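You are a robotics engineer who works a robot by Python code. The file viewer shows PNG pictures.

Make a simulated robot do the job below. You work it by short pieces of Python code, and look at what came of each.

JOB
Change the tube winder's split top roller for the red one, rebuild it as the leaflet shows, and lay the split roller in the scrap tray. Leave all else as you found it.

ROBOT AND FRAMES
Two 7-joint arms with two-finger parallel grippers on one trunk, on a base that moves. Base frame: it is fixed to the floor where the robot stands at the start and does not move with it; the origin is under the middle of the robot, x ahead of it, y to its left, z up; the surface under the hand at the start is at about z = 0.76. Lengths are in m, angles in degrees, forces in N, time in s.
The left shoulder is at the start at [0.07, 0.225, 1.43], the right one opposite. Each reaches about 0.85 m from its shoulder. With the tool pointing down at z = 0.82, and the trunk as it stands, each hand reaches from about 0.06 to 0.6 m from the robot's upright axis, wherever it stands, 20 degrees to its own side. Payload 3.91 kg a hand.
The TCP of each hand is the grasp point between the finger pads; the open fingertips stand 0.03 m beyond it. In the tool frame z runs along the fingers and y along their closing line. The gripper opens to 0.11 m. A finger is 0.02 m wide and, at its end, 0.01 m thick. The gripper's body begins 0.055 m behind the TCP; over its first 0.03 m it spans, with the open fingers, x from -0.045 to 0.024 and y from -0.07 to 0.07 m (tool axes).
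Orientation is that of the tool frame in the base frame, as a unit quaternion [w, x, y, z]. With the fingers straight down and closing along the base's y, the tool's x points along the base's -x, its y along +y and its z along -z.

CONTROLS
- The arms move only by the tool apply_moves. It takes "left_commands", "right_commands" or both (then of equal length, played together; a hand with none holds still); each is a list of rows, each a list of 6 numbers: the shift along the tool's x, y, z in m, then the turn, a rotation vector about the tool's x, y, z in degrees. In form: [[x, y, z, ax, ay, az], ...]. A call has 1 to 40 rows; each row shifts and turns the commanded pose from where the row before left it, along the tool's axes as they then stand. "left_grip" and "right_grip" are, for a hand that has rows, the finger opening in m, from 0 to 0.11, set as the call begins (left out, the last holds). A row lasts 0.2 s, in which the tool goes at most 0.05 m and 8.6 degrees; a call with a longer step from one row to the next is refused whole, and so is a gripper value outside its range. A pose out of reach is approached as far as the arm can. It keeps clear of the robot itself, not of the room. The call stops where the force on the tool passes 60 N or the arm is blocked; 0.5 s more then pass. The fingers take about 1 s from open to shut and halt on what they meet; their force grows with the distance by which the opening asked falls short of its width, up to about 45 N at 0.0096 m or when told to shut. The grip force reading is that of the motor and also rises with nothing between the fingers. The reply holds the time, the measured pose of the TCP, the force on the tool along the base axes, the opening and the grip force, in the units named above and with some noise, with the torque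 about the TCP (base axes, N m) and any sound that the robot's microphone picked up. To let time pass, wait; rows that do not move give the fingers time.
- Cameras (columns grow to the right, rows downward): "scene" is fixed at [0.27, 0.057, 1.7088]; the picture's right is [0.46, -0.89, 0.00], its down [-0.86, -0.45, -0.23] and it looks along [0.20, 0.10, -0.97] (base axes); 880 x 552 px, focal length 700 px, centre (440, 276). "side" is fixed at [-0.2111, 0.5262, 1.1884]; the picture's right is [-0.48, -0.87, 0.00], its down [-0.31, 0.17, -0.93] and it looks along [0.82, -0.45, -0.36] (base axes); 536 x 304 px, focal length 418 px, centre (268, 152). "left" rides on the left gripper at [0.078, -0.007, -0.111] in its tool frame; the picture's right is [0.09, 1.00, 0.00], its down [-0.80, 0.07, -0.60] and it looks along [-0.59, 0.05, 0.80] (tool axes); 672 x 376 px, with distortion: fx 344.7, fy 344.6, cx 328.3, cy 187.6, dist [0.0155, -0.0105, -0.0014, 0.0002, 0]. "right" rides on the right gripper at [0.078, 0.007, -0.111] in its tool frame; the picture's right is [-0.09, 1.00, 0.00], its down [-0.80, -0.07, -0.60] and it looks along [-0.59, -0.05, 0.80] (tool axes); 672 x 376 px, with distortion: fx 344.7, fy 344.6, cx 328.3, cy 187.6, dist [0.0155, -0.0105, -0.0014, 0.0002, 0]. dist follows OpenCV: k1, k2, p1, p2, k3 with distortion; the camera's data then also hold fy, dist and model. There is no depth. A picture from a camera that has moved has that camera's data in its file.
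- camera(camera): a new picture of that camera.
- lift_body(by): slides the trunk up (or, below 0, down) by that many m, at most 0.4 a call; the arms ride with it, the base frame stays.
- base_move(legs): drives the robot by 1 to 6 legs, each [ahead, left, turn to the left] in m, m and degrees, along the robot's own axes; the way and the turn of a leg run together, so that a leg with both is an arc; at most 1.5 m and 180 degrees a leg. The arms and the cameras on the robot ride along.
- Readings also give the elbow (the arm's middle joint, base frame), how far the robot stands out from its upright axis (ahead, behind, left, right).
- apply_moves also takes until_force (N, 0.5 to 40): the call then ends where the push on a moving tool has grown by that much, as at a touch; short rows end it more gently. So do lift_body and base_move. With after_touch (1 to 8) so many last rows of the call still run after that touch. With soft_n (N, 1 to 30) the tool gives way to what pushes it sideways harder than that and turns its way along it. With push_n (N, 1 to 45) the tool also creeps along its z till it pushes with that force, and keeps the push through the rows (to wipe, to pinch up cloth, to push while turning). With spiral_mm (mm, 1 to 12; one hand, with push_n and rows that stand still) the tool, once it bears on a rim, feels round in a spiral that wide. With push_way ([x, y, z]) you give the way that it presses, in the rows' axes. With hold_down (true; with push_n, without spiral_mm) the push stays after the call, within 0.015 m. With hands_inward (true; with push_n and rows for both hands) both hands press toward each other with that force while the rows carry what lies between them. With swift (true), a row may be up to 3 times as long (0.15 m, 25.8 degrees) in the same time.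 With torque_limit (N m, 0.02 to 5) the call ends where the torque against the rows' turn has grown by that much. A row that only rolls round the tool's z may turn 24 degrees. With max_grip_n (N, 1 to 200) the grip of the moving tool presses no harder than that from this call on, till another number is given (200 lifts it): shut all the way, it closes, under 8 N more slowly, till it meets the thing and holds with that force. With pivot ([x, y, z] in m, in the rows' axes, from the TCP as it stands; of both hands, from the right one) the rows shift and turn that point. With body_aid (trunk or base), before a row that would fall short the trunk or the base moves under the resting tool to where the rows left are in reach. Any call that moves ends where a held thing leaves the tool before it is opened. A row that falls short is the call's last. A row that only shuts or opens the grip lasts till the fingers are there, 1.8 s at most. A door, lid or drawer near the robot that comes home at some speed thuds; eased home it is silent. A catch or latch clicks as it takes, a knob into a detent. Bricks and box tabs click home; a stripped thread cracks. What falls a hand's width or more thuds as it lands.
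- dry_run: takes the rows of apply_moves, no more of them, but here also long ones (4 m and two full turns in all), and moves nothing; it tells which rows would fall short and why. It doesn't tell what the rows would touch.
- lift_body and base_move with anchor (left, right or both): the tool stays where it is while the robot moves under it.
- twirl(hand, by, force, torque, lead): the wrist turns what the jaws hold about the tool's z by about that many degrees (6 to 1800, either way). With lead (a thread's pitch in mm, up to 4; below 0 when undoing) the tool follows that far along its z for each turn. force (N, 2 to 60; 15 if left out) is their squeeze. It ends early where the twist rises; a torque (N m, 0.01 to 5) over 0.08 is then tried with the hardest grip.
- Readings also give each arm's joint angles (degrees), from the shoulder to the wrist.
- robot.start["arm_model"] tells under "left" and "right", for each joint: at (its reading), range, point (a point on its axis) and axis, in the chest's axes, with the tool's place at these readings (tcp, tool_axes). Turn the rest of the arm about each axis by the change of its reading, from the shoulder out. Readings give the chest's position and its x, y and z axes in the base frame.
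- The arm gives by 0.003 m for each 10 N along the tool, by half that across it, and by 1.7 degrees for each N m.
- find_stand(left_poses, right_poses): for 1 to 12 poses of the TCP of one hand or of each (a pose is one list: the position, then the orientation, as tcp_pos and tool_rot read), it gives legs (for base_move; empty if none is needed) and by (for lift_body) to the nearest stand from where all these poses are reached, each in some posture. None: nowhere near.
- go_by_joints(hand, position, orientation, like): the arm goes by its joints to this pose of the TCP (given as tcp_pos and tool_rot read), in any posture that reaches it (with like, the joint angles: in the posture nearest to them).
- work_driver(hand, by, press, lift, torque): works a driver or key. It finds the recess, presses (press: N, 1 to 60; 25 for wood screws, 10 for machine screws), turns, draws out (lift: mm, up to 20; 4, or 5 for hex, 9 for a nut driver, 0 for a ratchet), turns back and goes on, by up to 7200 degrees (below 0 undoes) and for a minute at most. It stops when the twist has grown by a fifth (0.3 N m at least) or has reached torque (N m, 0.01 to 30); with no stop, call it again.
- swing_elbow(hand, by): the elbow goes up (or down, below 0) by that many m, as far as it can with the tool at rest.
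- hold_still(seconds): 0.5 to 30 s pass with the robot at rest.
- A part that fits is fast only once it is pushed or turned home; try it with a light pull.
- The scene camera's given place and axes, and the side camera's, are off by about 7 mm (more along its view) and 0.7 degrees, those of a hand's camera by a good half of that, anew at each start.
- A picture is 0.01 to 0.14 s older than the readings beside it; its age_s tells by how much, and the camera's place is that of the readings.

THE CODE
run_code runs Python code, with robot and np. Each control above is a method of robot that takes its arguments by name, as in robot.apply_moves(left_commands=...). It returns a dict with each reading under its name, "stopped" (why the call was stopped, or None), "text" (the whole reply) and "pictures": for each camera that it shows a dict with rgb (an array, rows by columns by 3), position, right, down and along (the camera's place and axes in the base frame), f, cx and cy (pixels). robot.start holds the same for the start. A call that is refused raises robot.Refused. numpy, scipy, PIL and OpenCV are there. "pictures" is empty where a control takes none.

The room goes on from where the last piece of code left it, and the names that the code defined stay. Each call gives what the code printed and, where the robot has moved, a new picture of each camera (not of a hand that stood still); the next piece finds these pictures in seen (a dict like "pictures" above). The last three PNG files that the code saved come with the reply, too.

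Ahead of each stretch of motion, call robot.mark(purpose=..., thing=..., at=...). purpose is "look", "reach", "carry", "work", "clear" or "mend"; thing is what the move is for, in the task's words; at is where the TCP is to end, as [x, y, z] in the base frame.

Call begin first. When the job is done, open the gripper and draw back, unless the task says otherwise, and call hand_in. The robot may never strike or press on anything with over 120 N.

Request:
begin()

```text
The code runs in /workdir/runs/start0.
t: 0.0
left_tcp_pos: [0.4549, 0.2604, 0.9373]
left_tool_rot: [0.0, 0.0, 1.0, 0.0]
left_force: [0.2, 0.1, -0.9]
left_moment: [-0.01, 0.0, -0.02]
left_grip_width: 0.1102
left_grip_force: 0.0
left_joint angles: [0.5, -0.1, 5.8, 92.5, -1.8, -92.9, -4.0]
left_elbow: [0.092, 0.2275, 1.1307]
right_tcp_pos: [0.4278, -0.116, 0.959]
right_tool_rot: [-0.001, 0.0, 1.0, 0.0]
right_force: [0.3, -0.3, 0.9]
right_moment: [0.01, 0.01, 0.0]
right_grip_width: 0.1097
right_grip_force: 0.0
right_joint angles: [-1.6, 0.7, -17.3, 98.3, 1.1, -96.4, 16.2]
right_elbow: [0.0869, -0.2238, 1.129]
trunk travel left (down, up): [-0.925, 0.015]
robot x, y, heading: [0.0009, -0.0029, -0.3]
stands out: [0.499, 0.265, 0.331, 0.283]
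chest position: [0.0039, 0.0001, 1.4302]
chest axes: [[1.0, 0.0, -0.0029], [0.0, 1.0, -0.0004], [0.0029, 0.0004, 1.0]]
at 0 s; pictures: scene, right, left, side
```

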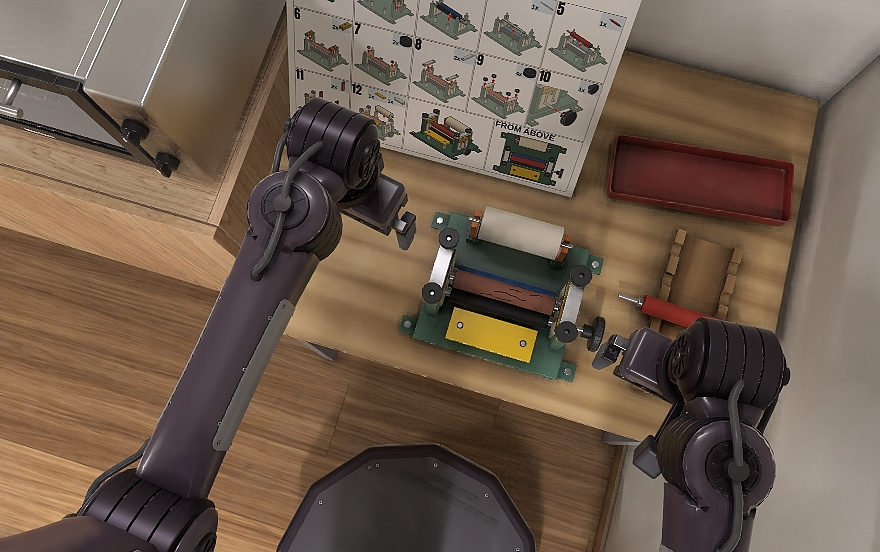

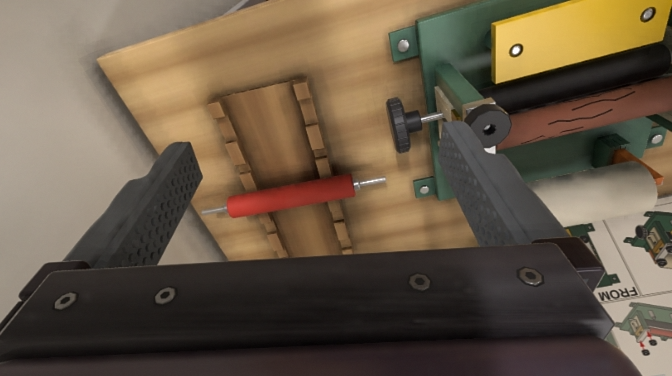

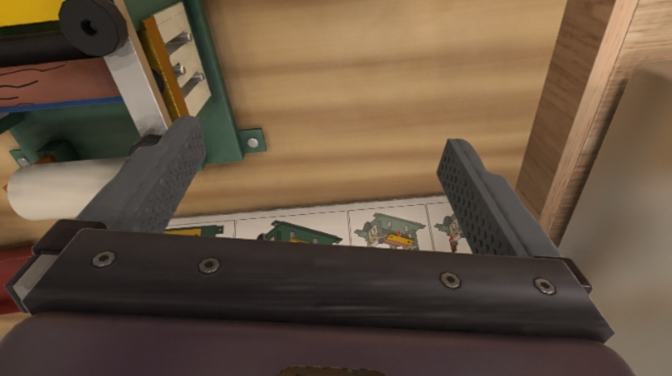

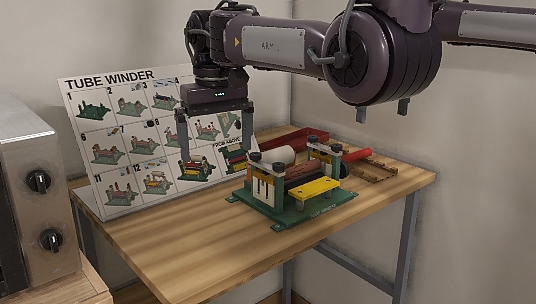

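```python
from PIL import Image
import cv2, os
print(robot.start.keys())
P=robot.start['pictures']
for k,v in P.items():
    print(k,{a:(b if a!='rgb' else b.shape) for a,b in v.items()})
def save(im,name,box=None,s=4):
    if box is not None:
        im=im[box[1]:box[3],box[0]:box[2]]
    im=cv2.resize(im,None,fx=s,fy=s,interpolation=cv2.INTER_CUBIC)
    Image.fromarray(im).save(name)
save(P['scene']['rgb'],'a.png',(280,0,650,200),4)
save(P['scene']['rgb'],'b.png',(390,190,630,400),5)
save(P['side']['rgb'],'c.png',(50,50,400,240),4)
print(robot.start['arm_model'])
```

```text
dict_keys(['stopped', 'text', 't', 'left_tcp_pos', 'left_tool_rot', 'left_force', 'left_moment', 'left_grip_width', 'left_grip_force', 'left_joint angles', 'left_elbow', 'right_tcp_pos', 'right_tool_rot', 'right_force', 'right_moment', 'right_grip_width', 'right_grip_force', 'right_joint angles', 'right_elbow', 'trunk travel left (down, up)', 'robot x, y, heading', 'stands out', 'chest position', 'chest axes', 'pictures', 'arm_model'])
scene {'position': array([0.27  , 0.057 , 1.7088]), 'right': array([ 0.4611, -0.8874,  0.    ]), 'down': array([-0.8644, -0.4491, -0.2258]), 'along': array([ 0.2004,  0.1041, -0.9742]), 'f': 699.5, 'cx': 440.0, 'cy': 276.0, 'age_s': 0.044, 'rgb': (552, 880, 3)}
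right {'position': array([ 0.3507, -0.1112,  1.0711]), 'right': array([ 8.690e-02,  9.962e-01, -4.000e-04]), 'down': array([ 0.8011, -0.0697,  0.5945]), 'along': array([ 0.5922, -0.052 , -0.8041]), 'f': 344.7, 'cx': 328.3, 'cy': 187.6, 'fy': 344.6, 'dist': array([ 0.0155, -0.0105, -0.0014,  0.0002,  0.    ]), 'model': 'radial', 'age_s': 0.018, 'rgb': (376, 672, 3)}
left {'position': array([0.3768, 0.2536, 1.0493]), 'right': array([-0.0881,  0.9961, -0.0016]), 'down': array([0.8023, 0.0719, 0.5927]), 'along': array([ 0.5904,  0.0509, -0.8055]), 'f': 344.7, 'cx': 328.3, 'cy': 187.6, 'fy': 344.6, 'dist': array([ 0.0155, -0.0105, -0.0014,  0.0002,  0.    ]), 'model': 'radial', 'age_s': 0.024, 'rgb': (376, 672, 3)}
side {'position': array([-0.2111,  0.5262,  1.1884]), 'right': array([-0.485 , -0.8745,  0.    ]), 'down': array([-0.3119,  0.173 , -0.9342]), 'along': array([ 0.817 , -0.4531, -0.3566]), 'f': 417.6, 'cx': 268.0, 'cy': 152.0, 'age_s': 0.044, 'rgb': (304, 536, 3)}
{'left': {'at': [0.48, -0.05, 5.84, 92.5, -1.84, -92.86, -4.0], 'range': [[-66.0, 170.0], [-23.0, 147.0], [-147.0, 147.0], [2.0, 144.0], [-84.0, 84.0], [-115.0, 115.0], [-172.0, 172.0]], 'point': [[0.0659, 0.1544, 0.0004], [0.0659, 0.2244, 0.0005], [0.0669, 0.2244, -0.0895], [0.0891, 0.2263, -0.2993], [0.3733, 0.2553, -0.3037], [0.448, 0.2605, -0.2995], [0.4483, 0.2606, -0.3545]], 'axis': [[0.0, -1.0, -0.0004], [0.9999, 0.0, 0.0112], [-0.0112, 0.0005, 0.9999], [0.1017, -0.9948, 0.0017], [-0.0546, -0.0039, 0.9985], [0.0696, -0.9976, -0.0001], [-0.0048, -0.0004, 1.0]], 'slides': [False, False, False, False, False, False, False], 'tcp': [0.4489, 0.2606, -0.4895], 'tool_axes': [[-1.0, 0.0001, -0.0048], [0.0001, 1.0, 0.0004], [0.0048, 0.0004, -1.0]]}, 'right': {'at': [-1.59, 0.66, -17.31, 98.26, 1.12, -96.44, 16.2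], 'range': [[-66.0, 170.0], [-23.0, 147.0], [-147.0, 147.0], [2.0, 144.0], [-84.0, 84.0], [-115.0, 115.0], [-172.0, 172.0]], 'point': [[0.0659, -0.1556, 0.0003], [0.0659, -0.2256, 0.0003], [0.0636, -0.2266, -0.0897], [0.0775, -0.223, -0.3001], [0.3499, -0.138, -0.2867], [0.4215, -0.1172, -0.278], [0.4217, -0.1171, -0.333]], 'axis': [[0.0, -1.0, -0.0004], [-0.9997, 0.0, 0.0249], [-0.0249, -0.0111, -0.9996], [0.2977, -0.9547, 0.0031], [0.1124, 0.0318, -0.9932], [0.279, -0.9603, 0.0009], [0.0048, 0.0005, -1.0]], 'slides': [False, False, False, False, False, False, False], 'tcp': [0.4224, -0.1171, -0.4679], 'tool_axes': [[-1.0, 0.0, -0.0048], [0.0, 1.0, 0.0005], [0.0048, 0.0005, -1.0]]}}
at 0 s; pictures: a.png, b.png, c.png
```

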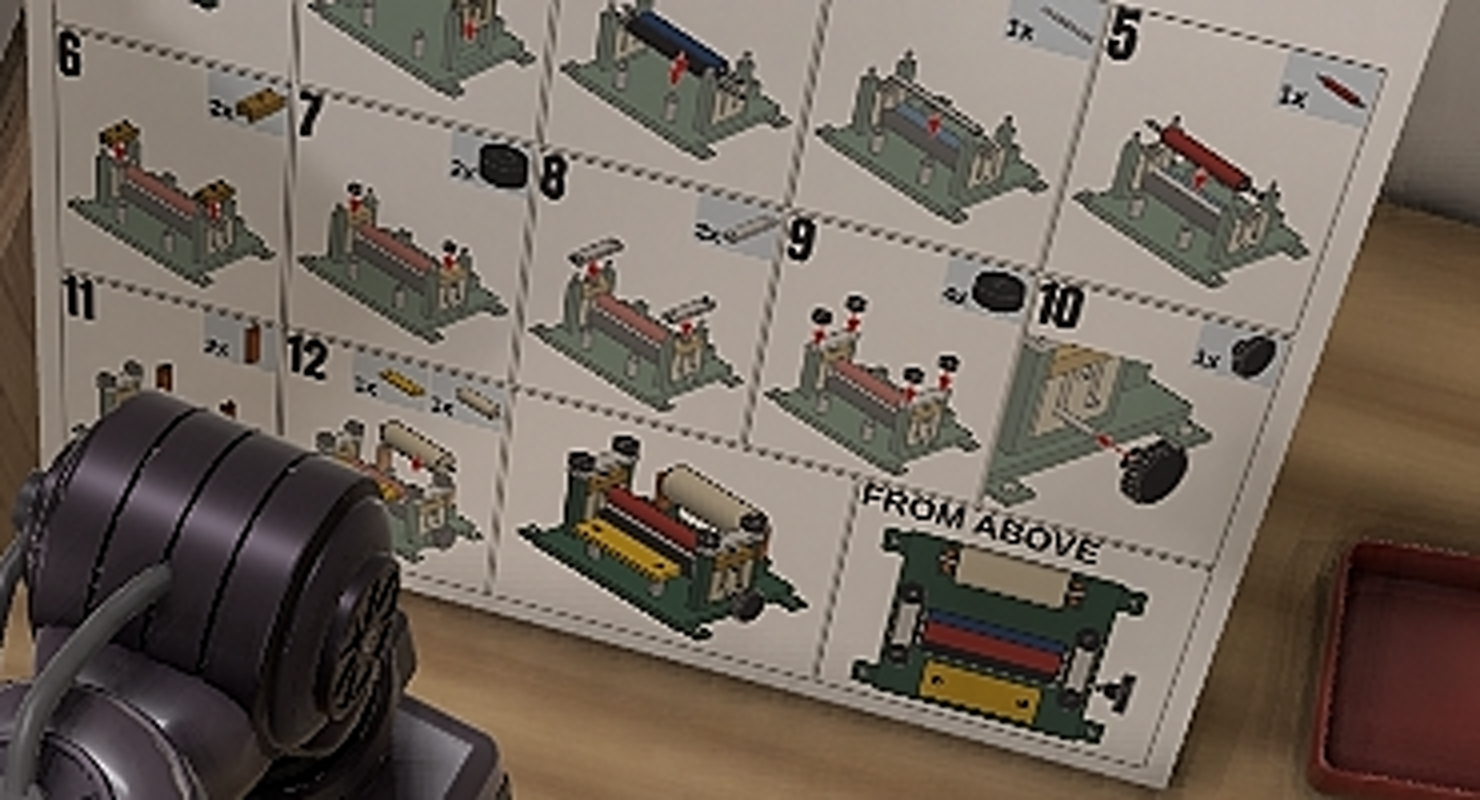

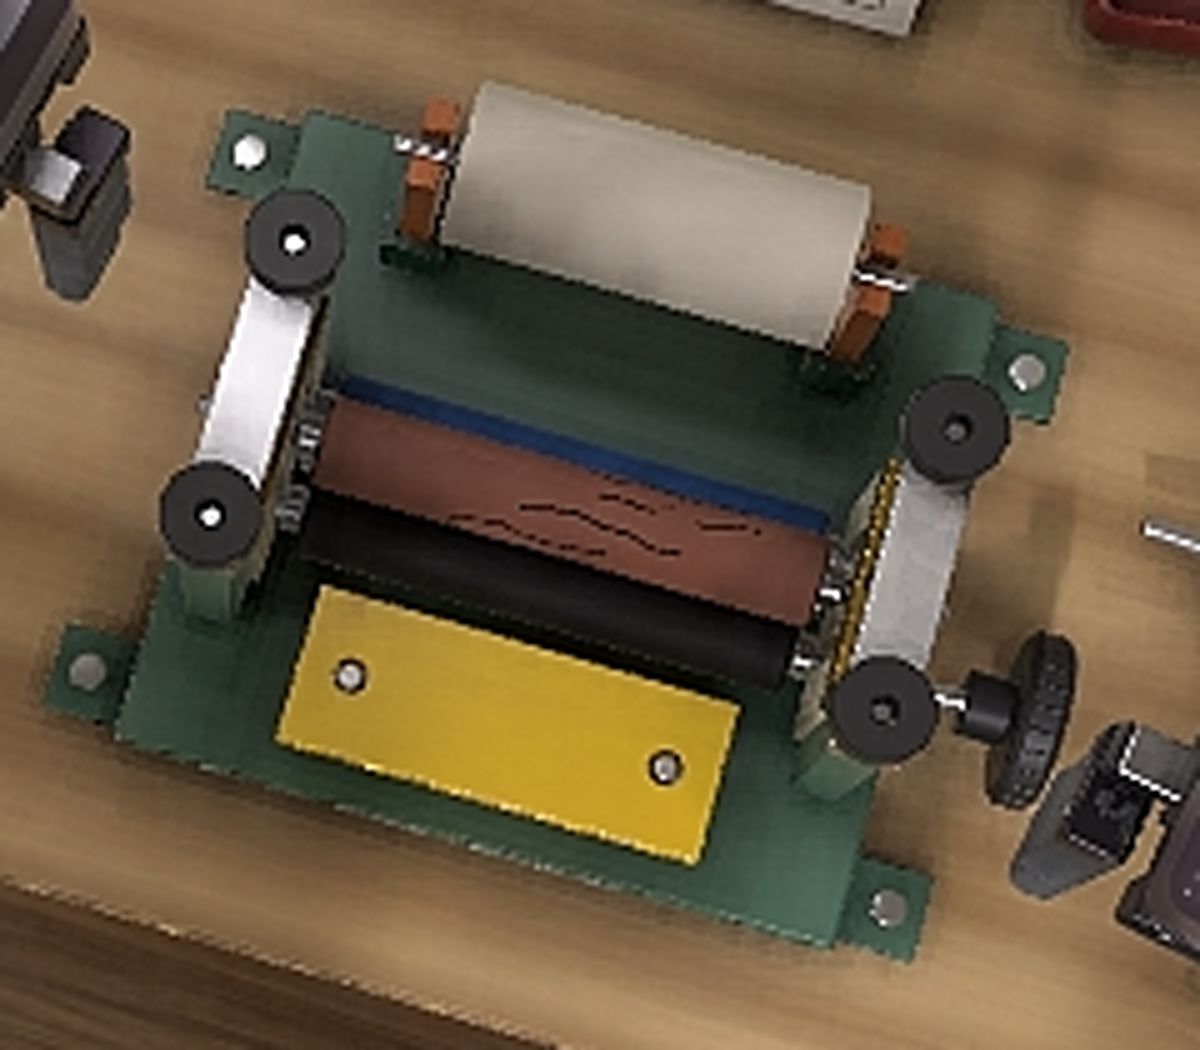

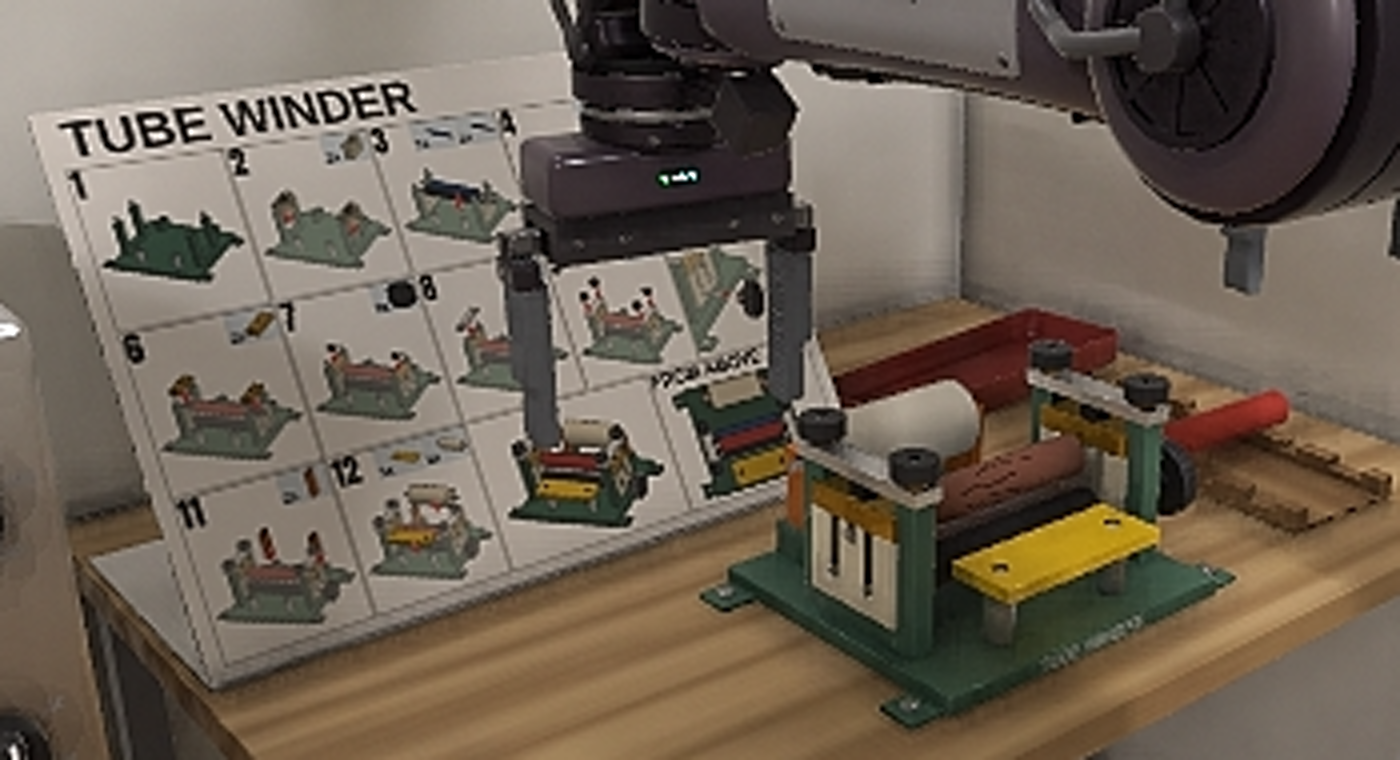

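```python
def avg(cam,n=8):
    ims=[];
    for i in range(n):
        r=robot.camera(camera=cam)
        p=r['pictures'][cam]
        ims.append(p['rgb'].astype(np.float32))
    p=dict(p); p['rgb']=np.clip(np.mean(ims,0),0,255).astype(np.uint8)
    return p
S0={c:avg(c) for c in ['scene','side','left','right']}
def save(im,name,box=None,s=4):
    if box is not None:
        im=im[box[1]:box[3],box[0]:box[2]]
    im=cv2.resize(im,None,fx=s,fy=s,interpolation=cv2.INTER_LANCZOS4)
    Image.fromarray(im).save(name)
save(S0['side']['rgb'],'a.png',(220,125,380,235),9)
save(S0['left']['rgb'],'b.png',(0,0,280,230),5)
save(S0['right']['rgb'],'c.png',(370,0,672,230),5)
```

```text
at 0 s; pictures: a.png, b.png, c.png
```

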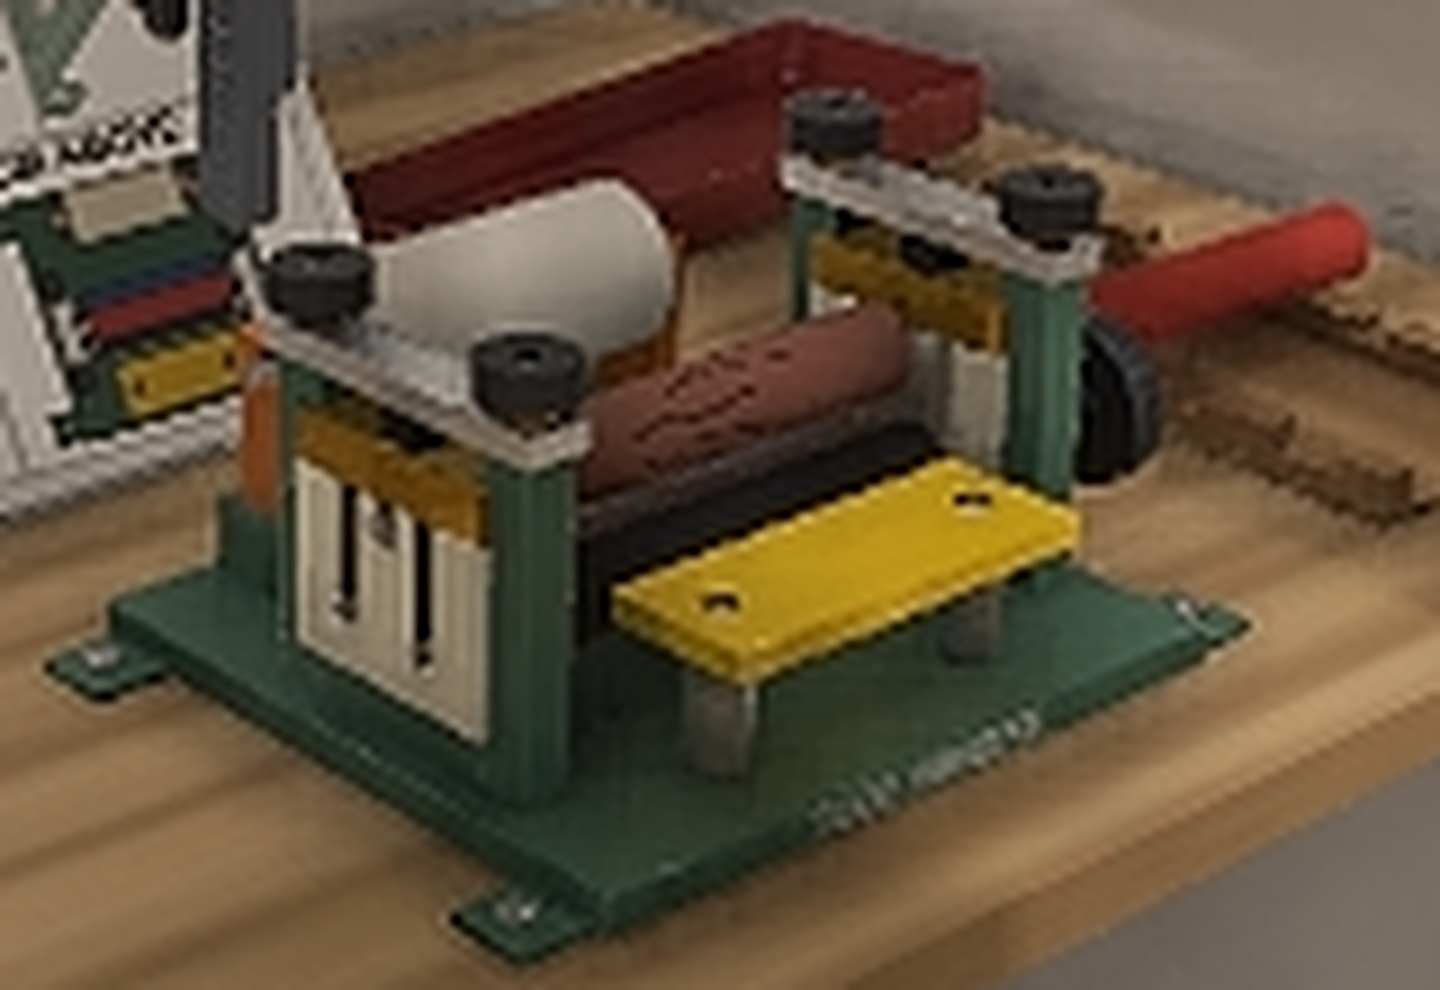

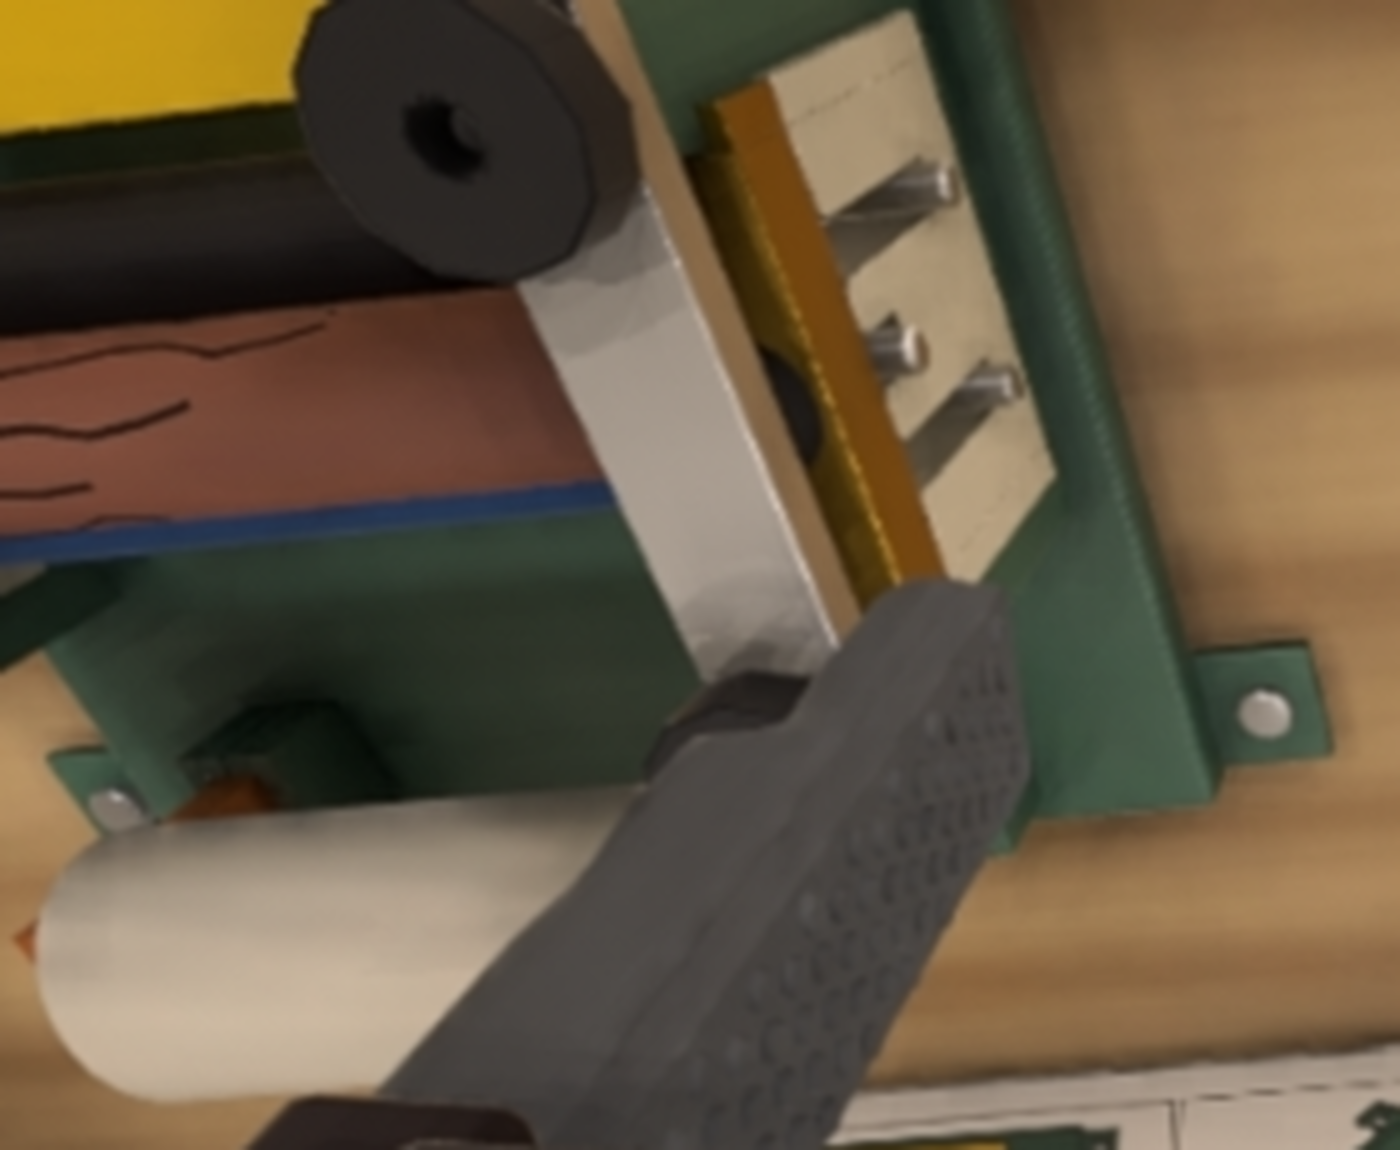

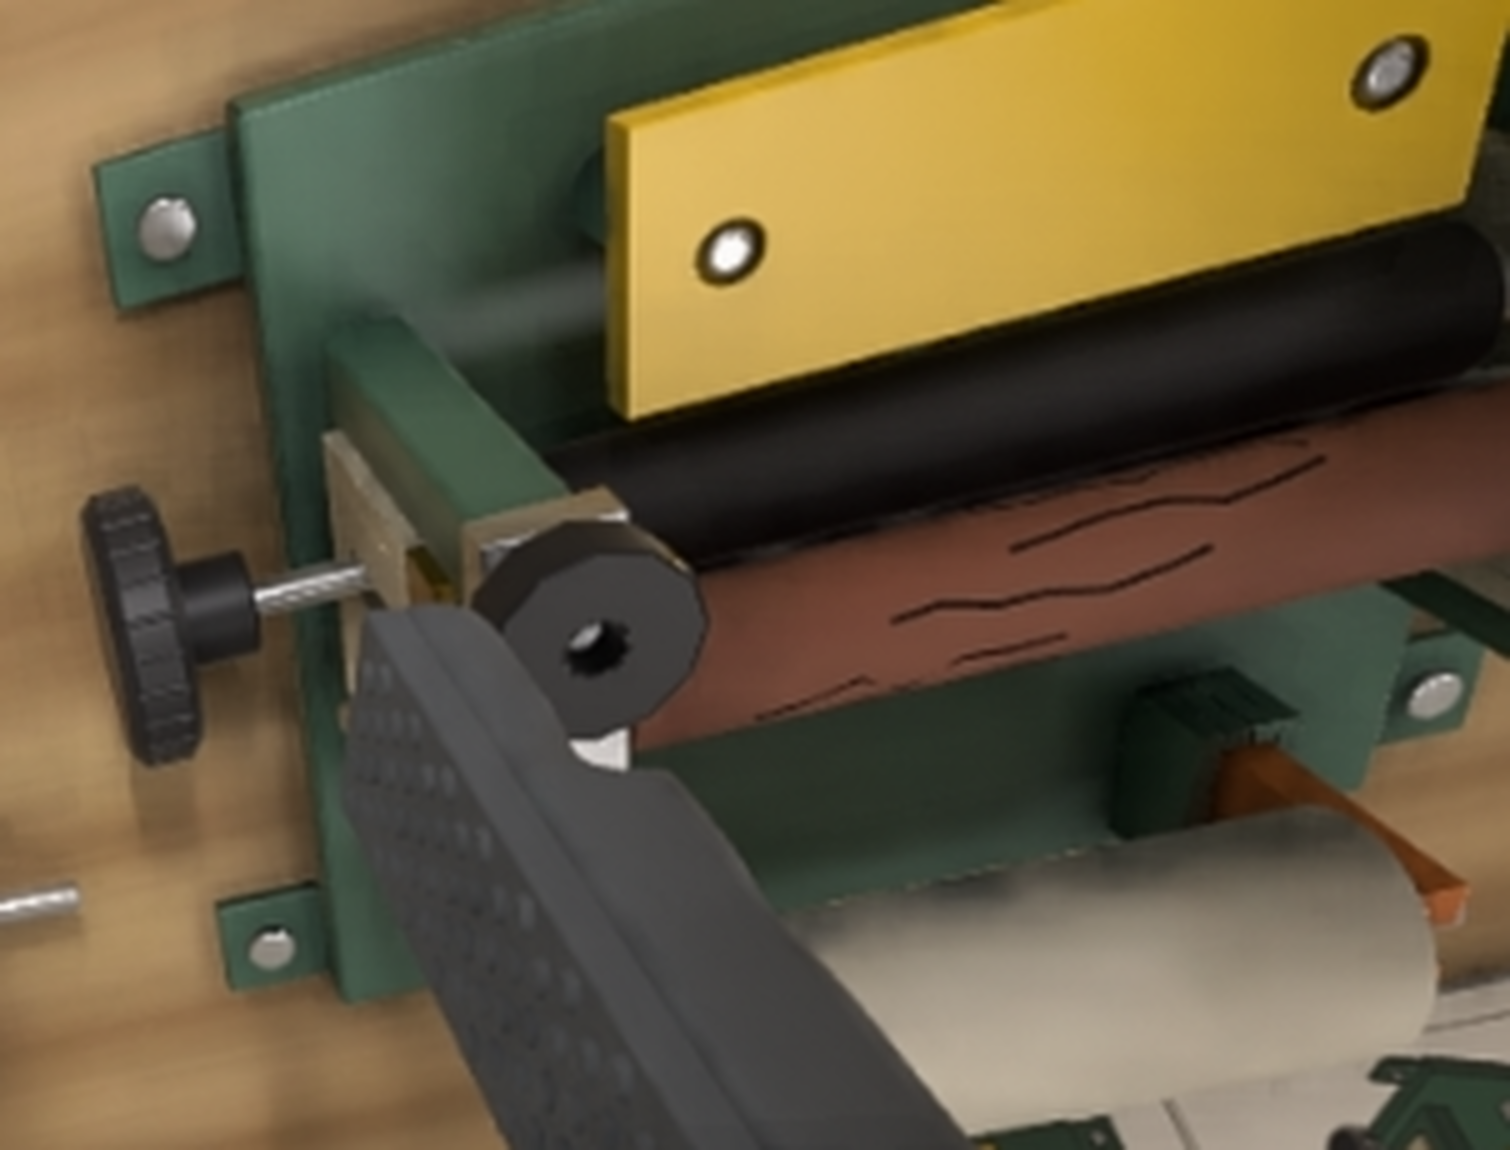

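```python
from scipy.spatial.transform import Rotation as Rot
from scipy.optimize import least_squares
def Rc(p): return np.array([p['right'],p['down'],p['along']],float)
def Kd(p):
    K=np.array([[p['f'],0,p['cx']],[0,p.get('fy',p['f']),p['cy']],[0,0,1.]])
    return K,np.array(p.get('dist',np.zeros(5)),float)
def proj(p,X):
    X=np.atleast_2d(np.array(X,float))
    Xc=(X-p['position'])@Rc(p).T
    K,d=Kd(p)
    uv,_=cv2.projectPoints(Xc,np.zeros(3),np.zeros(3),K,d)
    return uv.reshape(-1,2)
def ray(p,uv):
    K,d=Kd(p)
    n=cv2.undistortPoints(np.array(uv,float).reshape(-1,1,2),K,d).reshape(-1,2)
    v=np.c_[n,np.ones(len(n))]@Rc(p)
    return v/np.linalg.norm(v,axis=1,keepdims=True)
def onz(p,uv,z):
    v=ray(p,uv); t=(z-p['position'][2])/v[:,2]
    return p['position']+v*t[:,None]
def tri(obs):
    A=np.zeros((3,3));b=np.zeros(3)
    for p,uv in obs:
        v=ray(p,uv)[0]; M=np.eye(3)-np.outer(v,v); A+=M;b+=M@p['position']
    X=np.linalg.solve(A,b)
    return X,[np.round(proj(p,X)[0]-uv,1) for p,uv in obs]
S0={c:avg(c,16) for c in ['scene','side','left','right']}
save(S0['scene']['rgb'],'a.png',(285,0,475,150),8)
save(S0['scene']['rgb'],'b.png',(440,0,640,200),7)
save(S0['scene']['rgb'],'c.png',(590,110,830,370),5)
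```

```text
at 0 s; pictures: a.png, b.png, c.png
```

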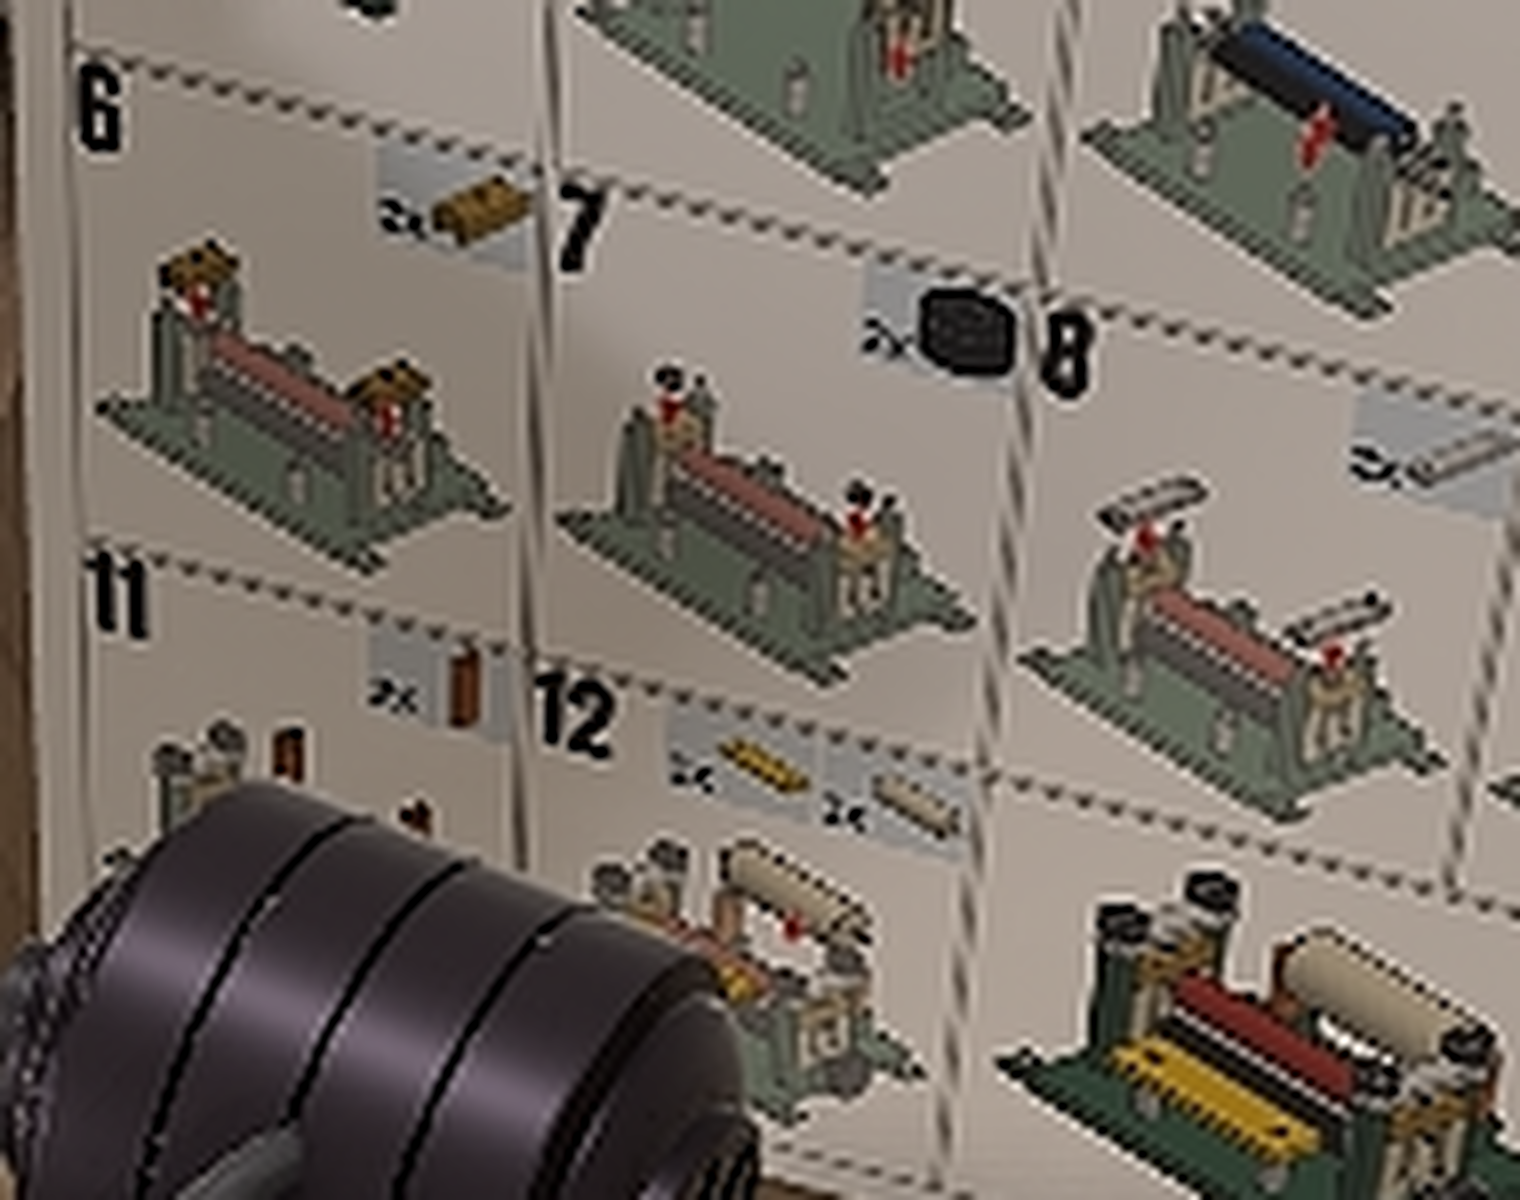

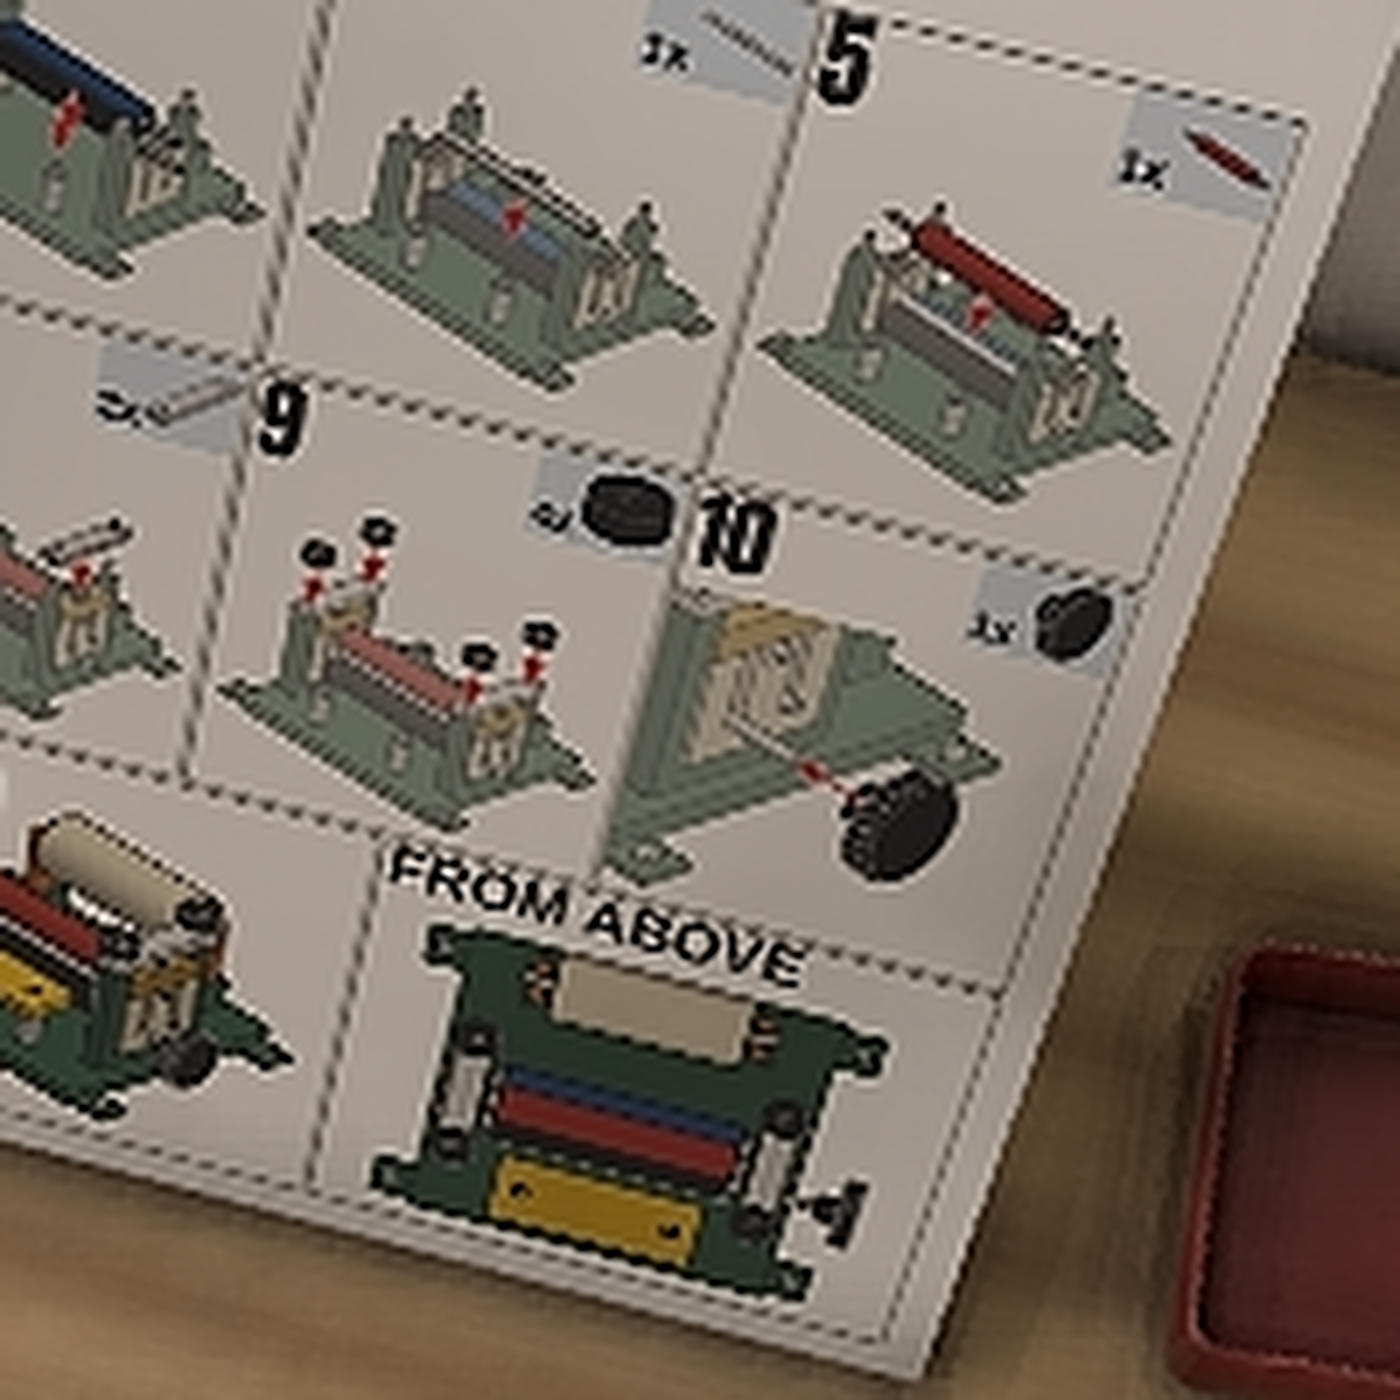

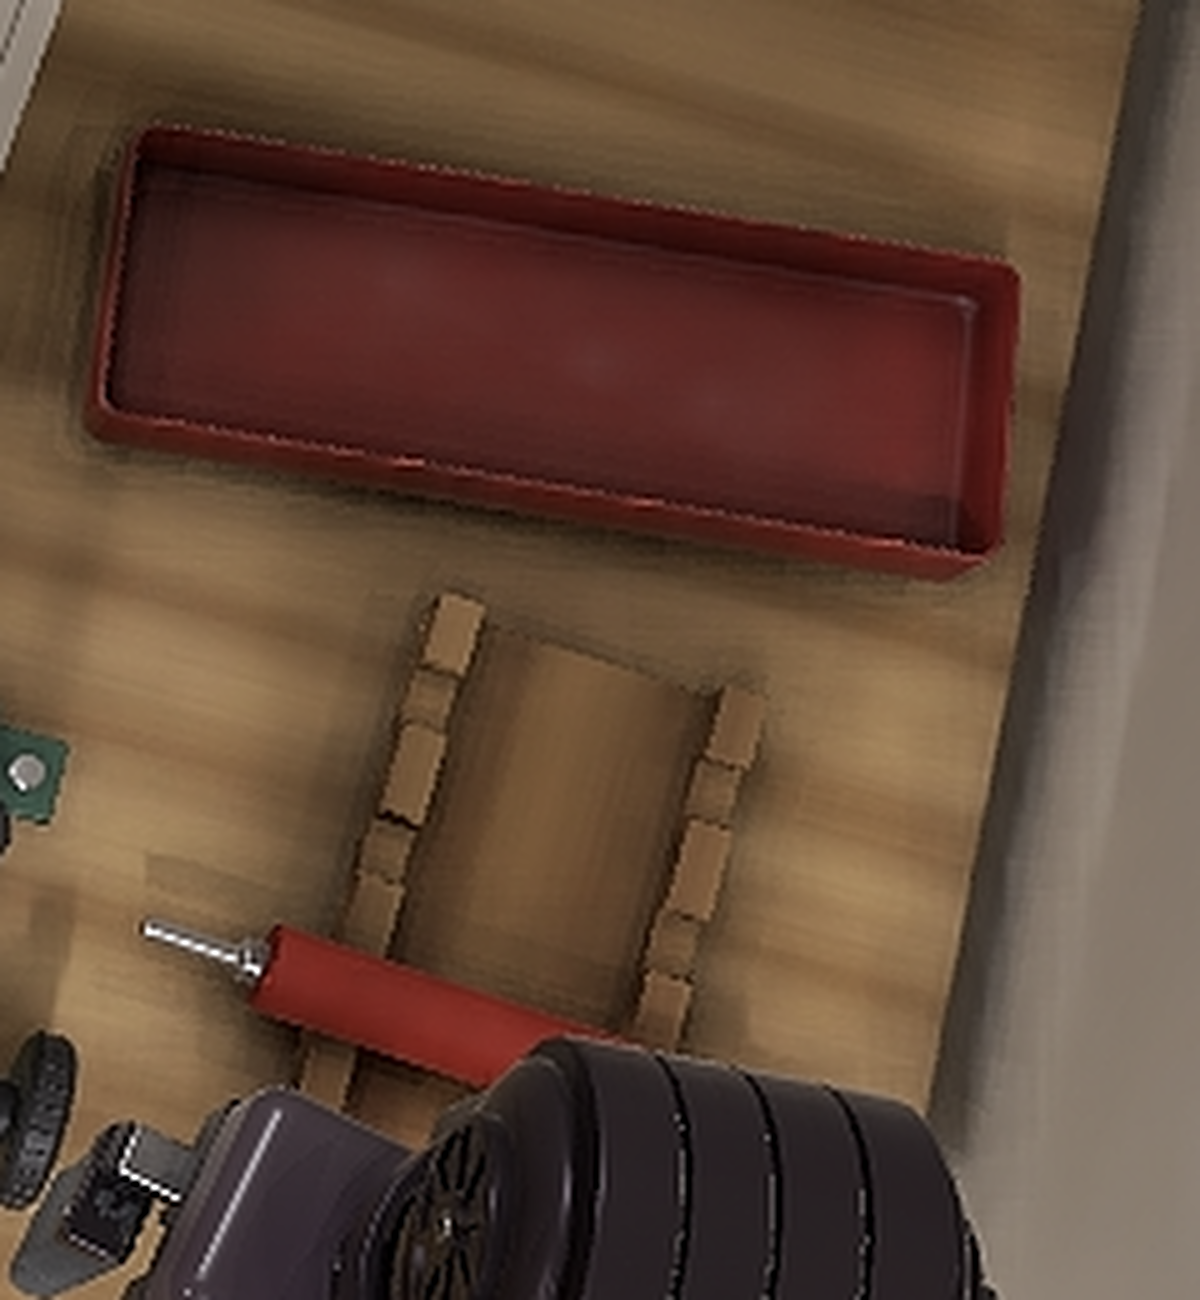

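```python
obs0={
'scene':dict(bBL=(439.6,220.4),bBR=(595.2,264.2),bFL=(407.6,324.2),bFR=(567.4,371.6),nBL=(449,238.2),nFL=(432,293),nBR=(581.4,275.8),nFR=(566.6,332),yL=(460,325.2),yR=(523,343.4)),
'right':dict(bFR=(403.4,45.8),bBR=(424.4,189.4),bBL=(657,139),nFR=(489.4,129.6),yR=(516.2,50.2),yL=(648,14.6)),
'left':dict(bBL=(253,142.6),bBR=(23,161.6),nFL=(89,27.4)),
'side':dict(bBL=(231.1,197.8),bFL=(277.4,226.1),bFR=(352,192.6),nBL=(255.3,153.9),nFL=(278.9,164.4),nBR=(312.8,136.4),nFR=(336.7,145.2),yL=(300,191.9),yR=(327.8,180.3))}
for k in obs0['scene']:
    X,e=tri([(S0[c],np.array(obs0[c][k])) for c in obs0 if k in obs0[c]])
    print(k,X.round(4),e)
def adj(p,d):
    q=dict(p); R=Rc(p); 
    R2=Rot.from_rotvec(d[3:6]).as_matrix()@R   # camera-frame perturbation
    q['position']=p['position']+d[:3]@R
    q['right'],q['down'],q['along']=R2
    return q
def model(m):
    x0,y0,th,zb,bw,bF,bB,nw,nd,zn,yw,yd,zy=m
    u=np.array([np.cos(th),np.sin(th),0]);v=np.array([-np.sin(th),np.cos(th),0]);o=np.array([x0,y0,0]);z=np.array([0,0,1.])
    f=lambda a,b,c:o+a*u+b*v+c*z
    return dict(bBL=f(bB,bw,zb),bBR=f(bB,-bw,zb),bFL=f(bF,bw,zb),bFR=f(bF,-bw,zb),nBL=f(nd,nw,zn),nBR=f(nd,-nw,zn),nFL=f(-nd,nw,zn),nFR=f(-nd,-nw,zn),yL=f(yd,yw,zy),yR=f(yd,-yw,zy))
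cams=list(obs0)
def res(x):
    M=model(x[:13]); r=[]
    for i,c in enumerate(cams):
        d=x[13+6*i:19+6*i]; p=adj(S0[c],d)
        for k,uv in obs0[c].items(): r+=list((proj(p,M[k])[0]-uv)/0.4)
        s=1 if c in('scene','side') else 0.55
        r+=list(d[:3]/(np.array([0.004,0.004,0.007])*s))+list(d[3:]/(np.radians(0.45)*s))
    return np.array(r)
x0=np.r_[0.47,0.06,0.2,0.765,0.11,-0.07,0.08,0.09,0.035,0.86,0.04,-0.05,0.81,np.zeros(24)]
s=least_squares(res,x0,x_scale=0.01)
print(s.cost,s.x[:13].round(4),np.degrees(s.x[2]))
print(np.sqrt(np.diag(np.linalg.inv(s.jac.T@s.jac)))[:13].round(4))
for i,c in enumerate(cams): print(c,s.x[13+6*i:16+6*i].round(4),np.degrees(s.x[16+6*i:19+6*i]).round(2))
M=model(s.x[:13]); print(M)
D={c:s.x[13+6*i:19+6*i] for i,c in enumerate(cams)}
m0=s.x[:13].copy()
```

```text
bBL [0.5393 0.1974 0.7682] [array([ 0.1, -3.7]), array([ 2.5, -3.4]), array([-0.2,  1.5]), array([1.9, 0.7])]
bBR [ 0.5809 -0.0256  0.7673] [array([ 0.9, -1.9]), array([ 0.6, -3.8]), array([-1.9,  1.2])]
bFL [0.3861 0.1692 0.7702] [array([-1.5, -3.1]), array([2.4, 0.5])]
bFR [ 0.4315 -0.0528  0.7675] [array([ 0.8, -4.4]), array([ 3.2, -1.9]), array([2.7, 0.7])]
nBL [0.4904 0.1615 0.8814] [array([-1.8, -3.3]), array([2.2, 0.5])]
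nFL [0.4202 0.1481 0.8809] [array([-1.5, -3.6]), array([-2.5, -1.6]), array([1.9, 0.7])]
nBR [ 0.5225 -0.0028  0.8826] [array([-1.8, -3.8]), array([2.2, 0.3])]
nFR [ 0.455  -0.0189  0.8792] [array([ 0.9, -4.7]), array([ 4.5, -2.7]), array([2.5, 0.7])]
yL [0.4132 0.1015 0.8138] [array([ 0.5, -4.1]), array([ 4.2, -2.8]), array([2.3, 1. ])]
yR [0.4297 0.0189 0.8139] [array([ 0.5, -4.3]), array([ 4.1, -1.4]), array([2.7, 1. ])]
9.382485547929122 [ 0.4737  0.0693  0.1877  0.7663  0.1128 -0.0658  0.0891  0.0844  0.0362
  0.8783  0.0422 -0.054   0.812 ] 10.754601429982618
[0.0022 0.0015 0.0027 0.0033 0.0007 0.0006 0.0008 0.0005 0.0003 0.0027
 0.0003 0.0005 0.003 ]
scene [ 0.0042 -0.0025 -0.0028] [-0.14  0.2  -0.17]
right [ 0.002  -0.0021  0.0011] [-0.26  0.09 -0.01]
left [-0.0017  0.0009 -0.0015] [ 0.05 -0.29  0.14]
side [-0.0003  0.0001 -0.0063] [ 0.15 -0.38 -0.12]
{'bBL': array([0.54019075, 0.19676764, 0.76628636]), 'bBR': array([ 0.58230225, -0.02494286,  0.76628636]), 'bFL': array([0.38802167, 0.16786478, 0.76628636]), 'bFR': array([ 0.43013317, -0.05384572,  0.76628636]), 'nBL': array([0.49350926, 0.15896623, 0.87833392]), 'nBR': array([ 0.52501181, -0.00688979,  0.87833392]), 'nFL': array([0.42244202, 0.14546778, 0.87833392]), 'nFR': array([ 0.45394457, -0.02038824,  0.87833392]), 'yL': array([0.41282304, 0.10064201, 0.81203831]), 'yR': array([0.42856007, 0.017789  , 0.81203831])}
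at 0 s; pictures: none, as the robot has not moved
```

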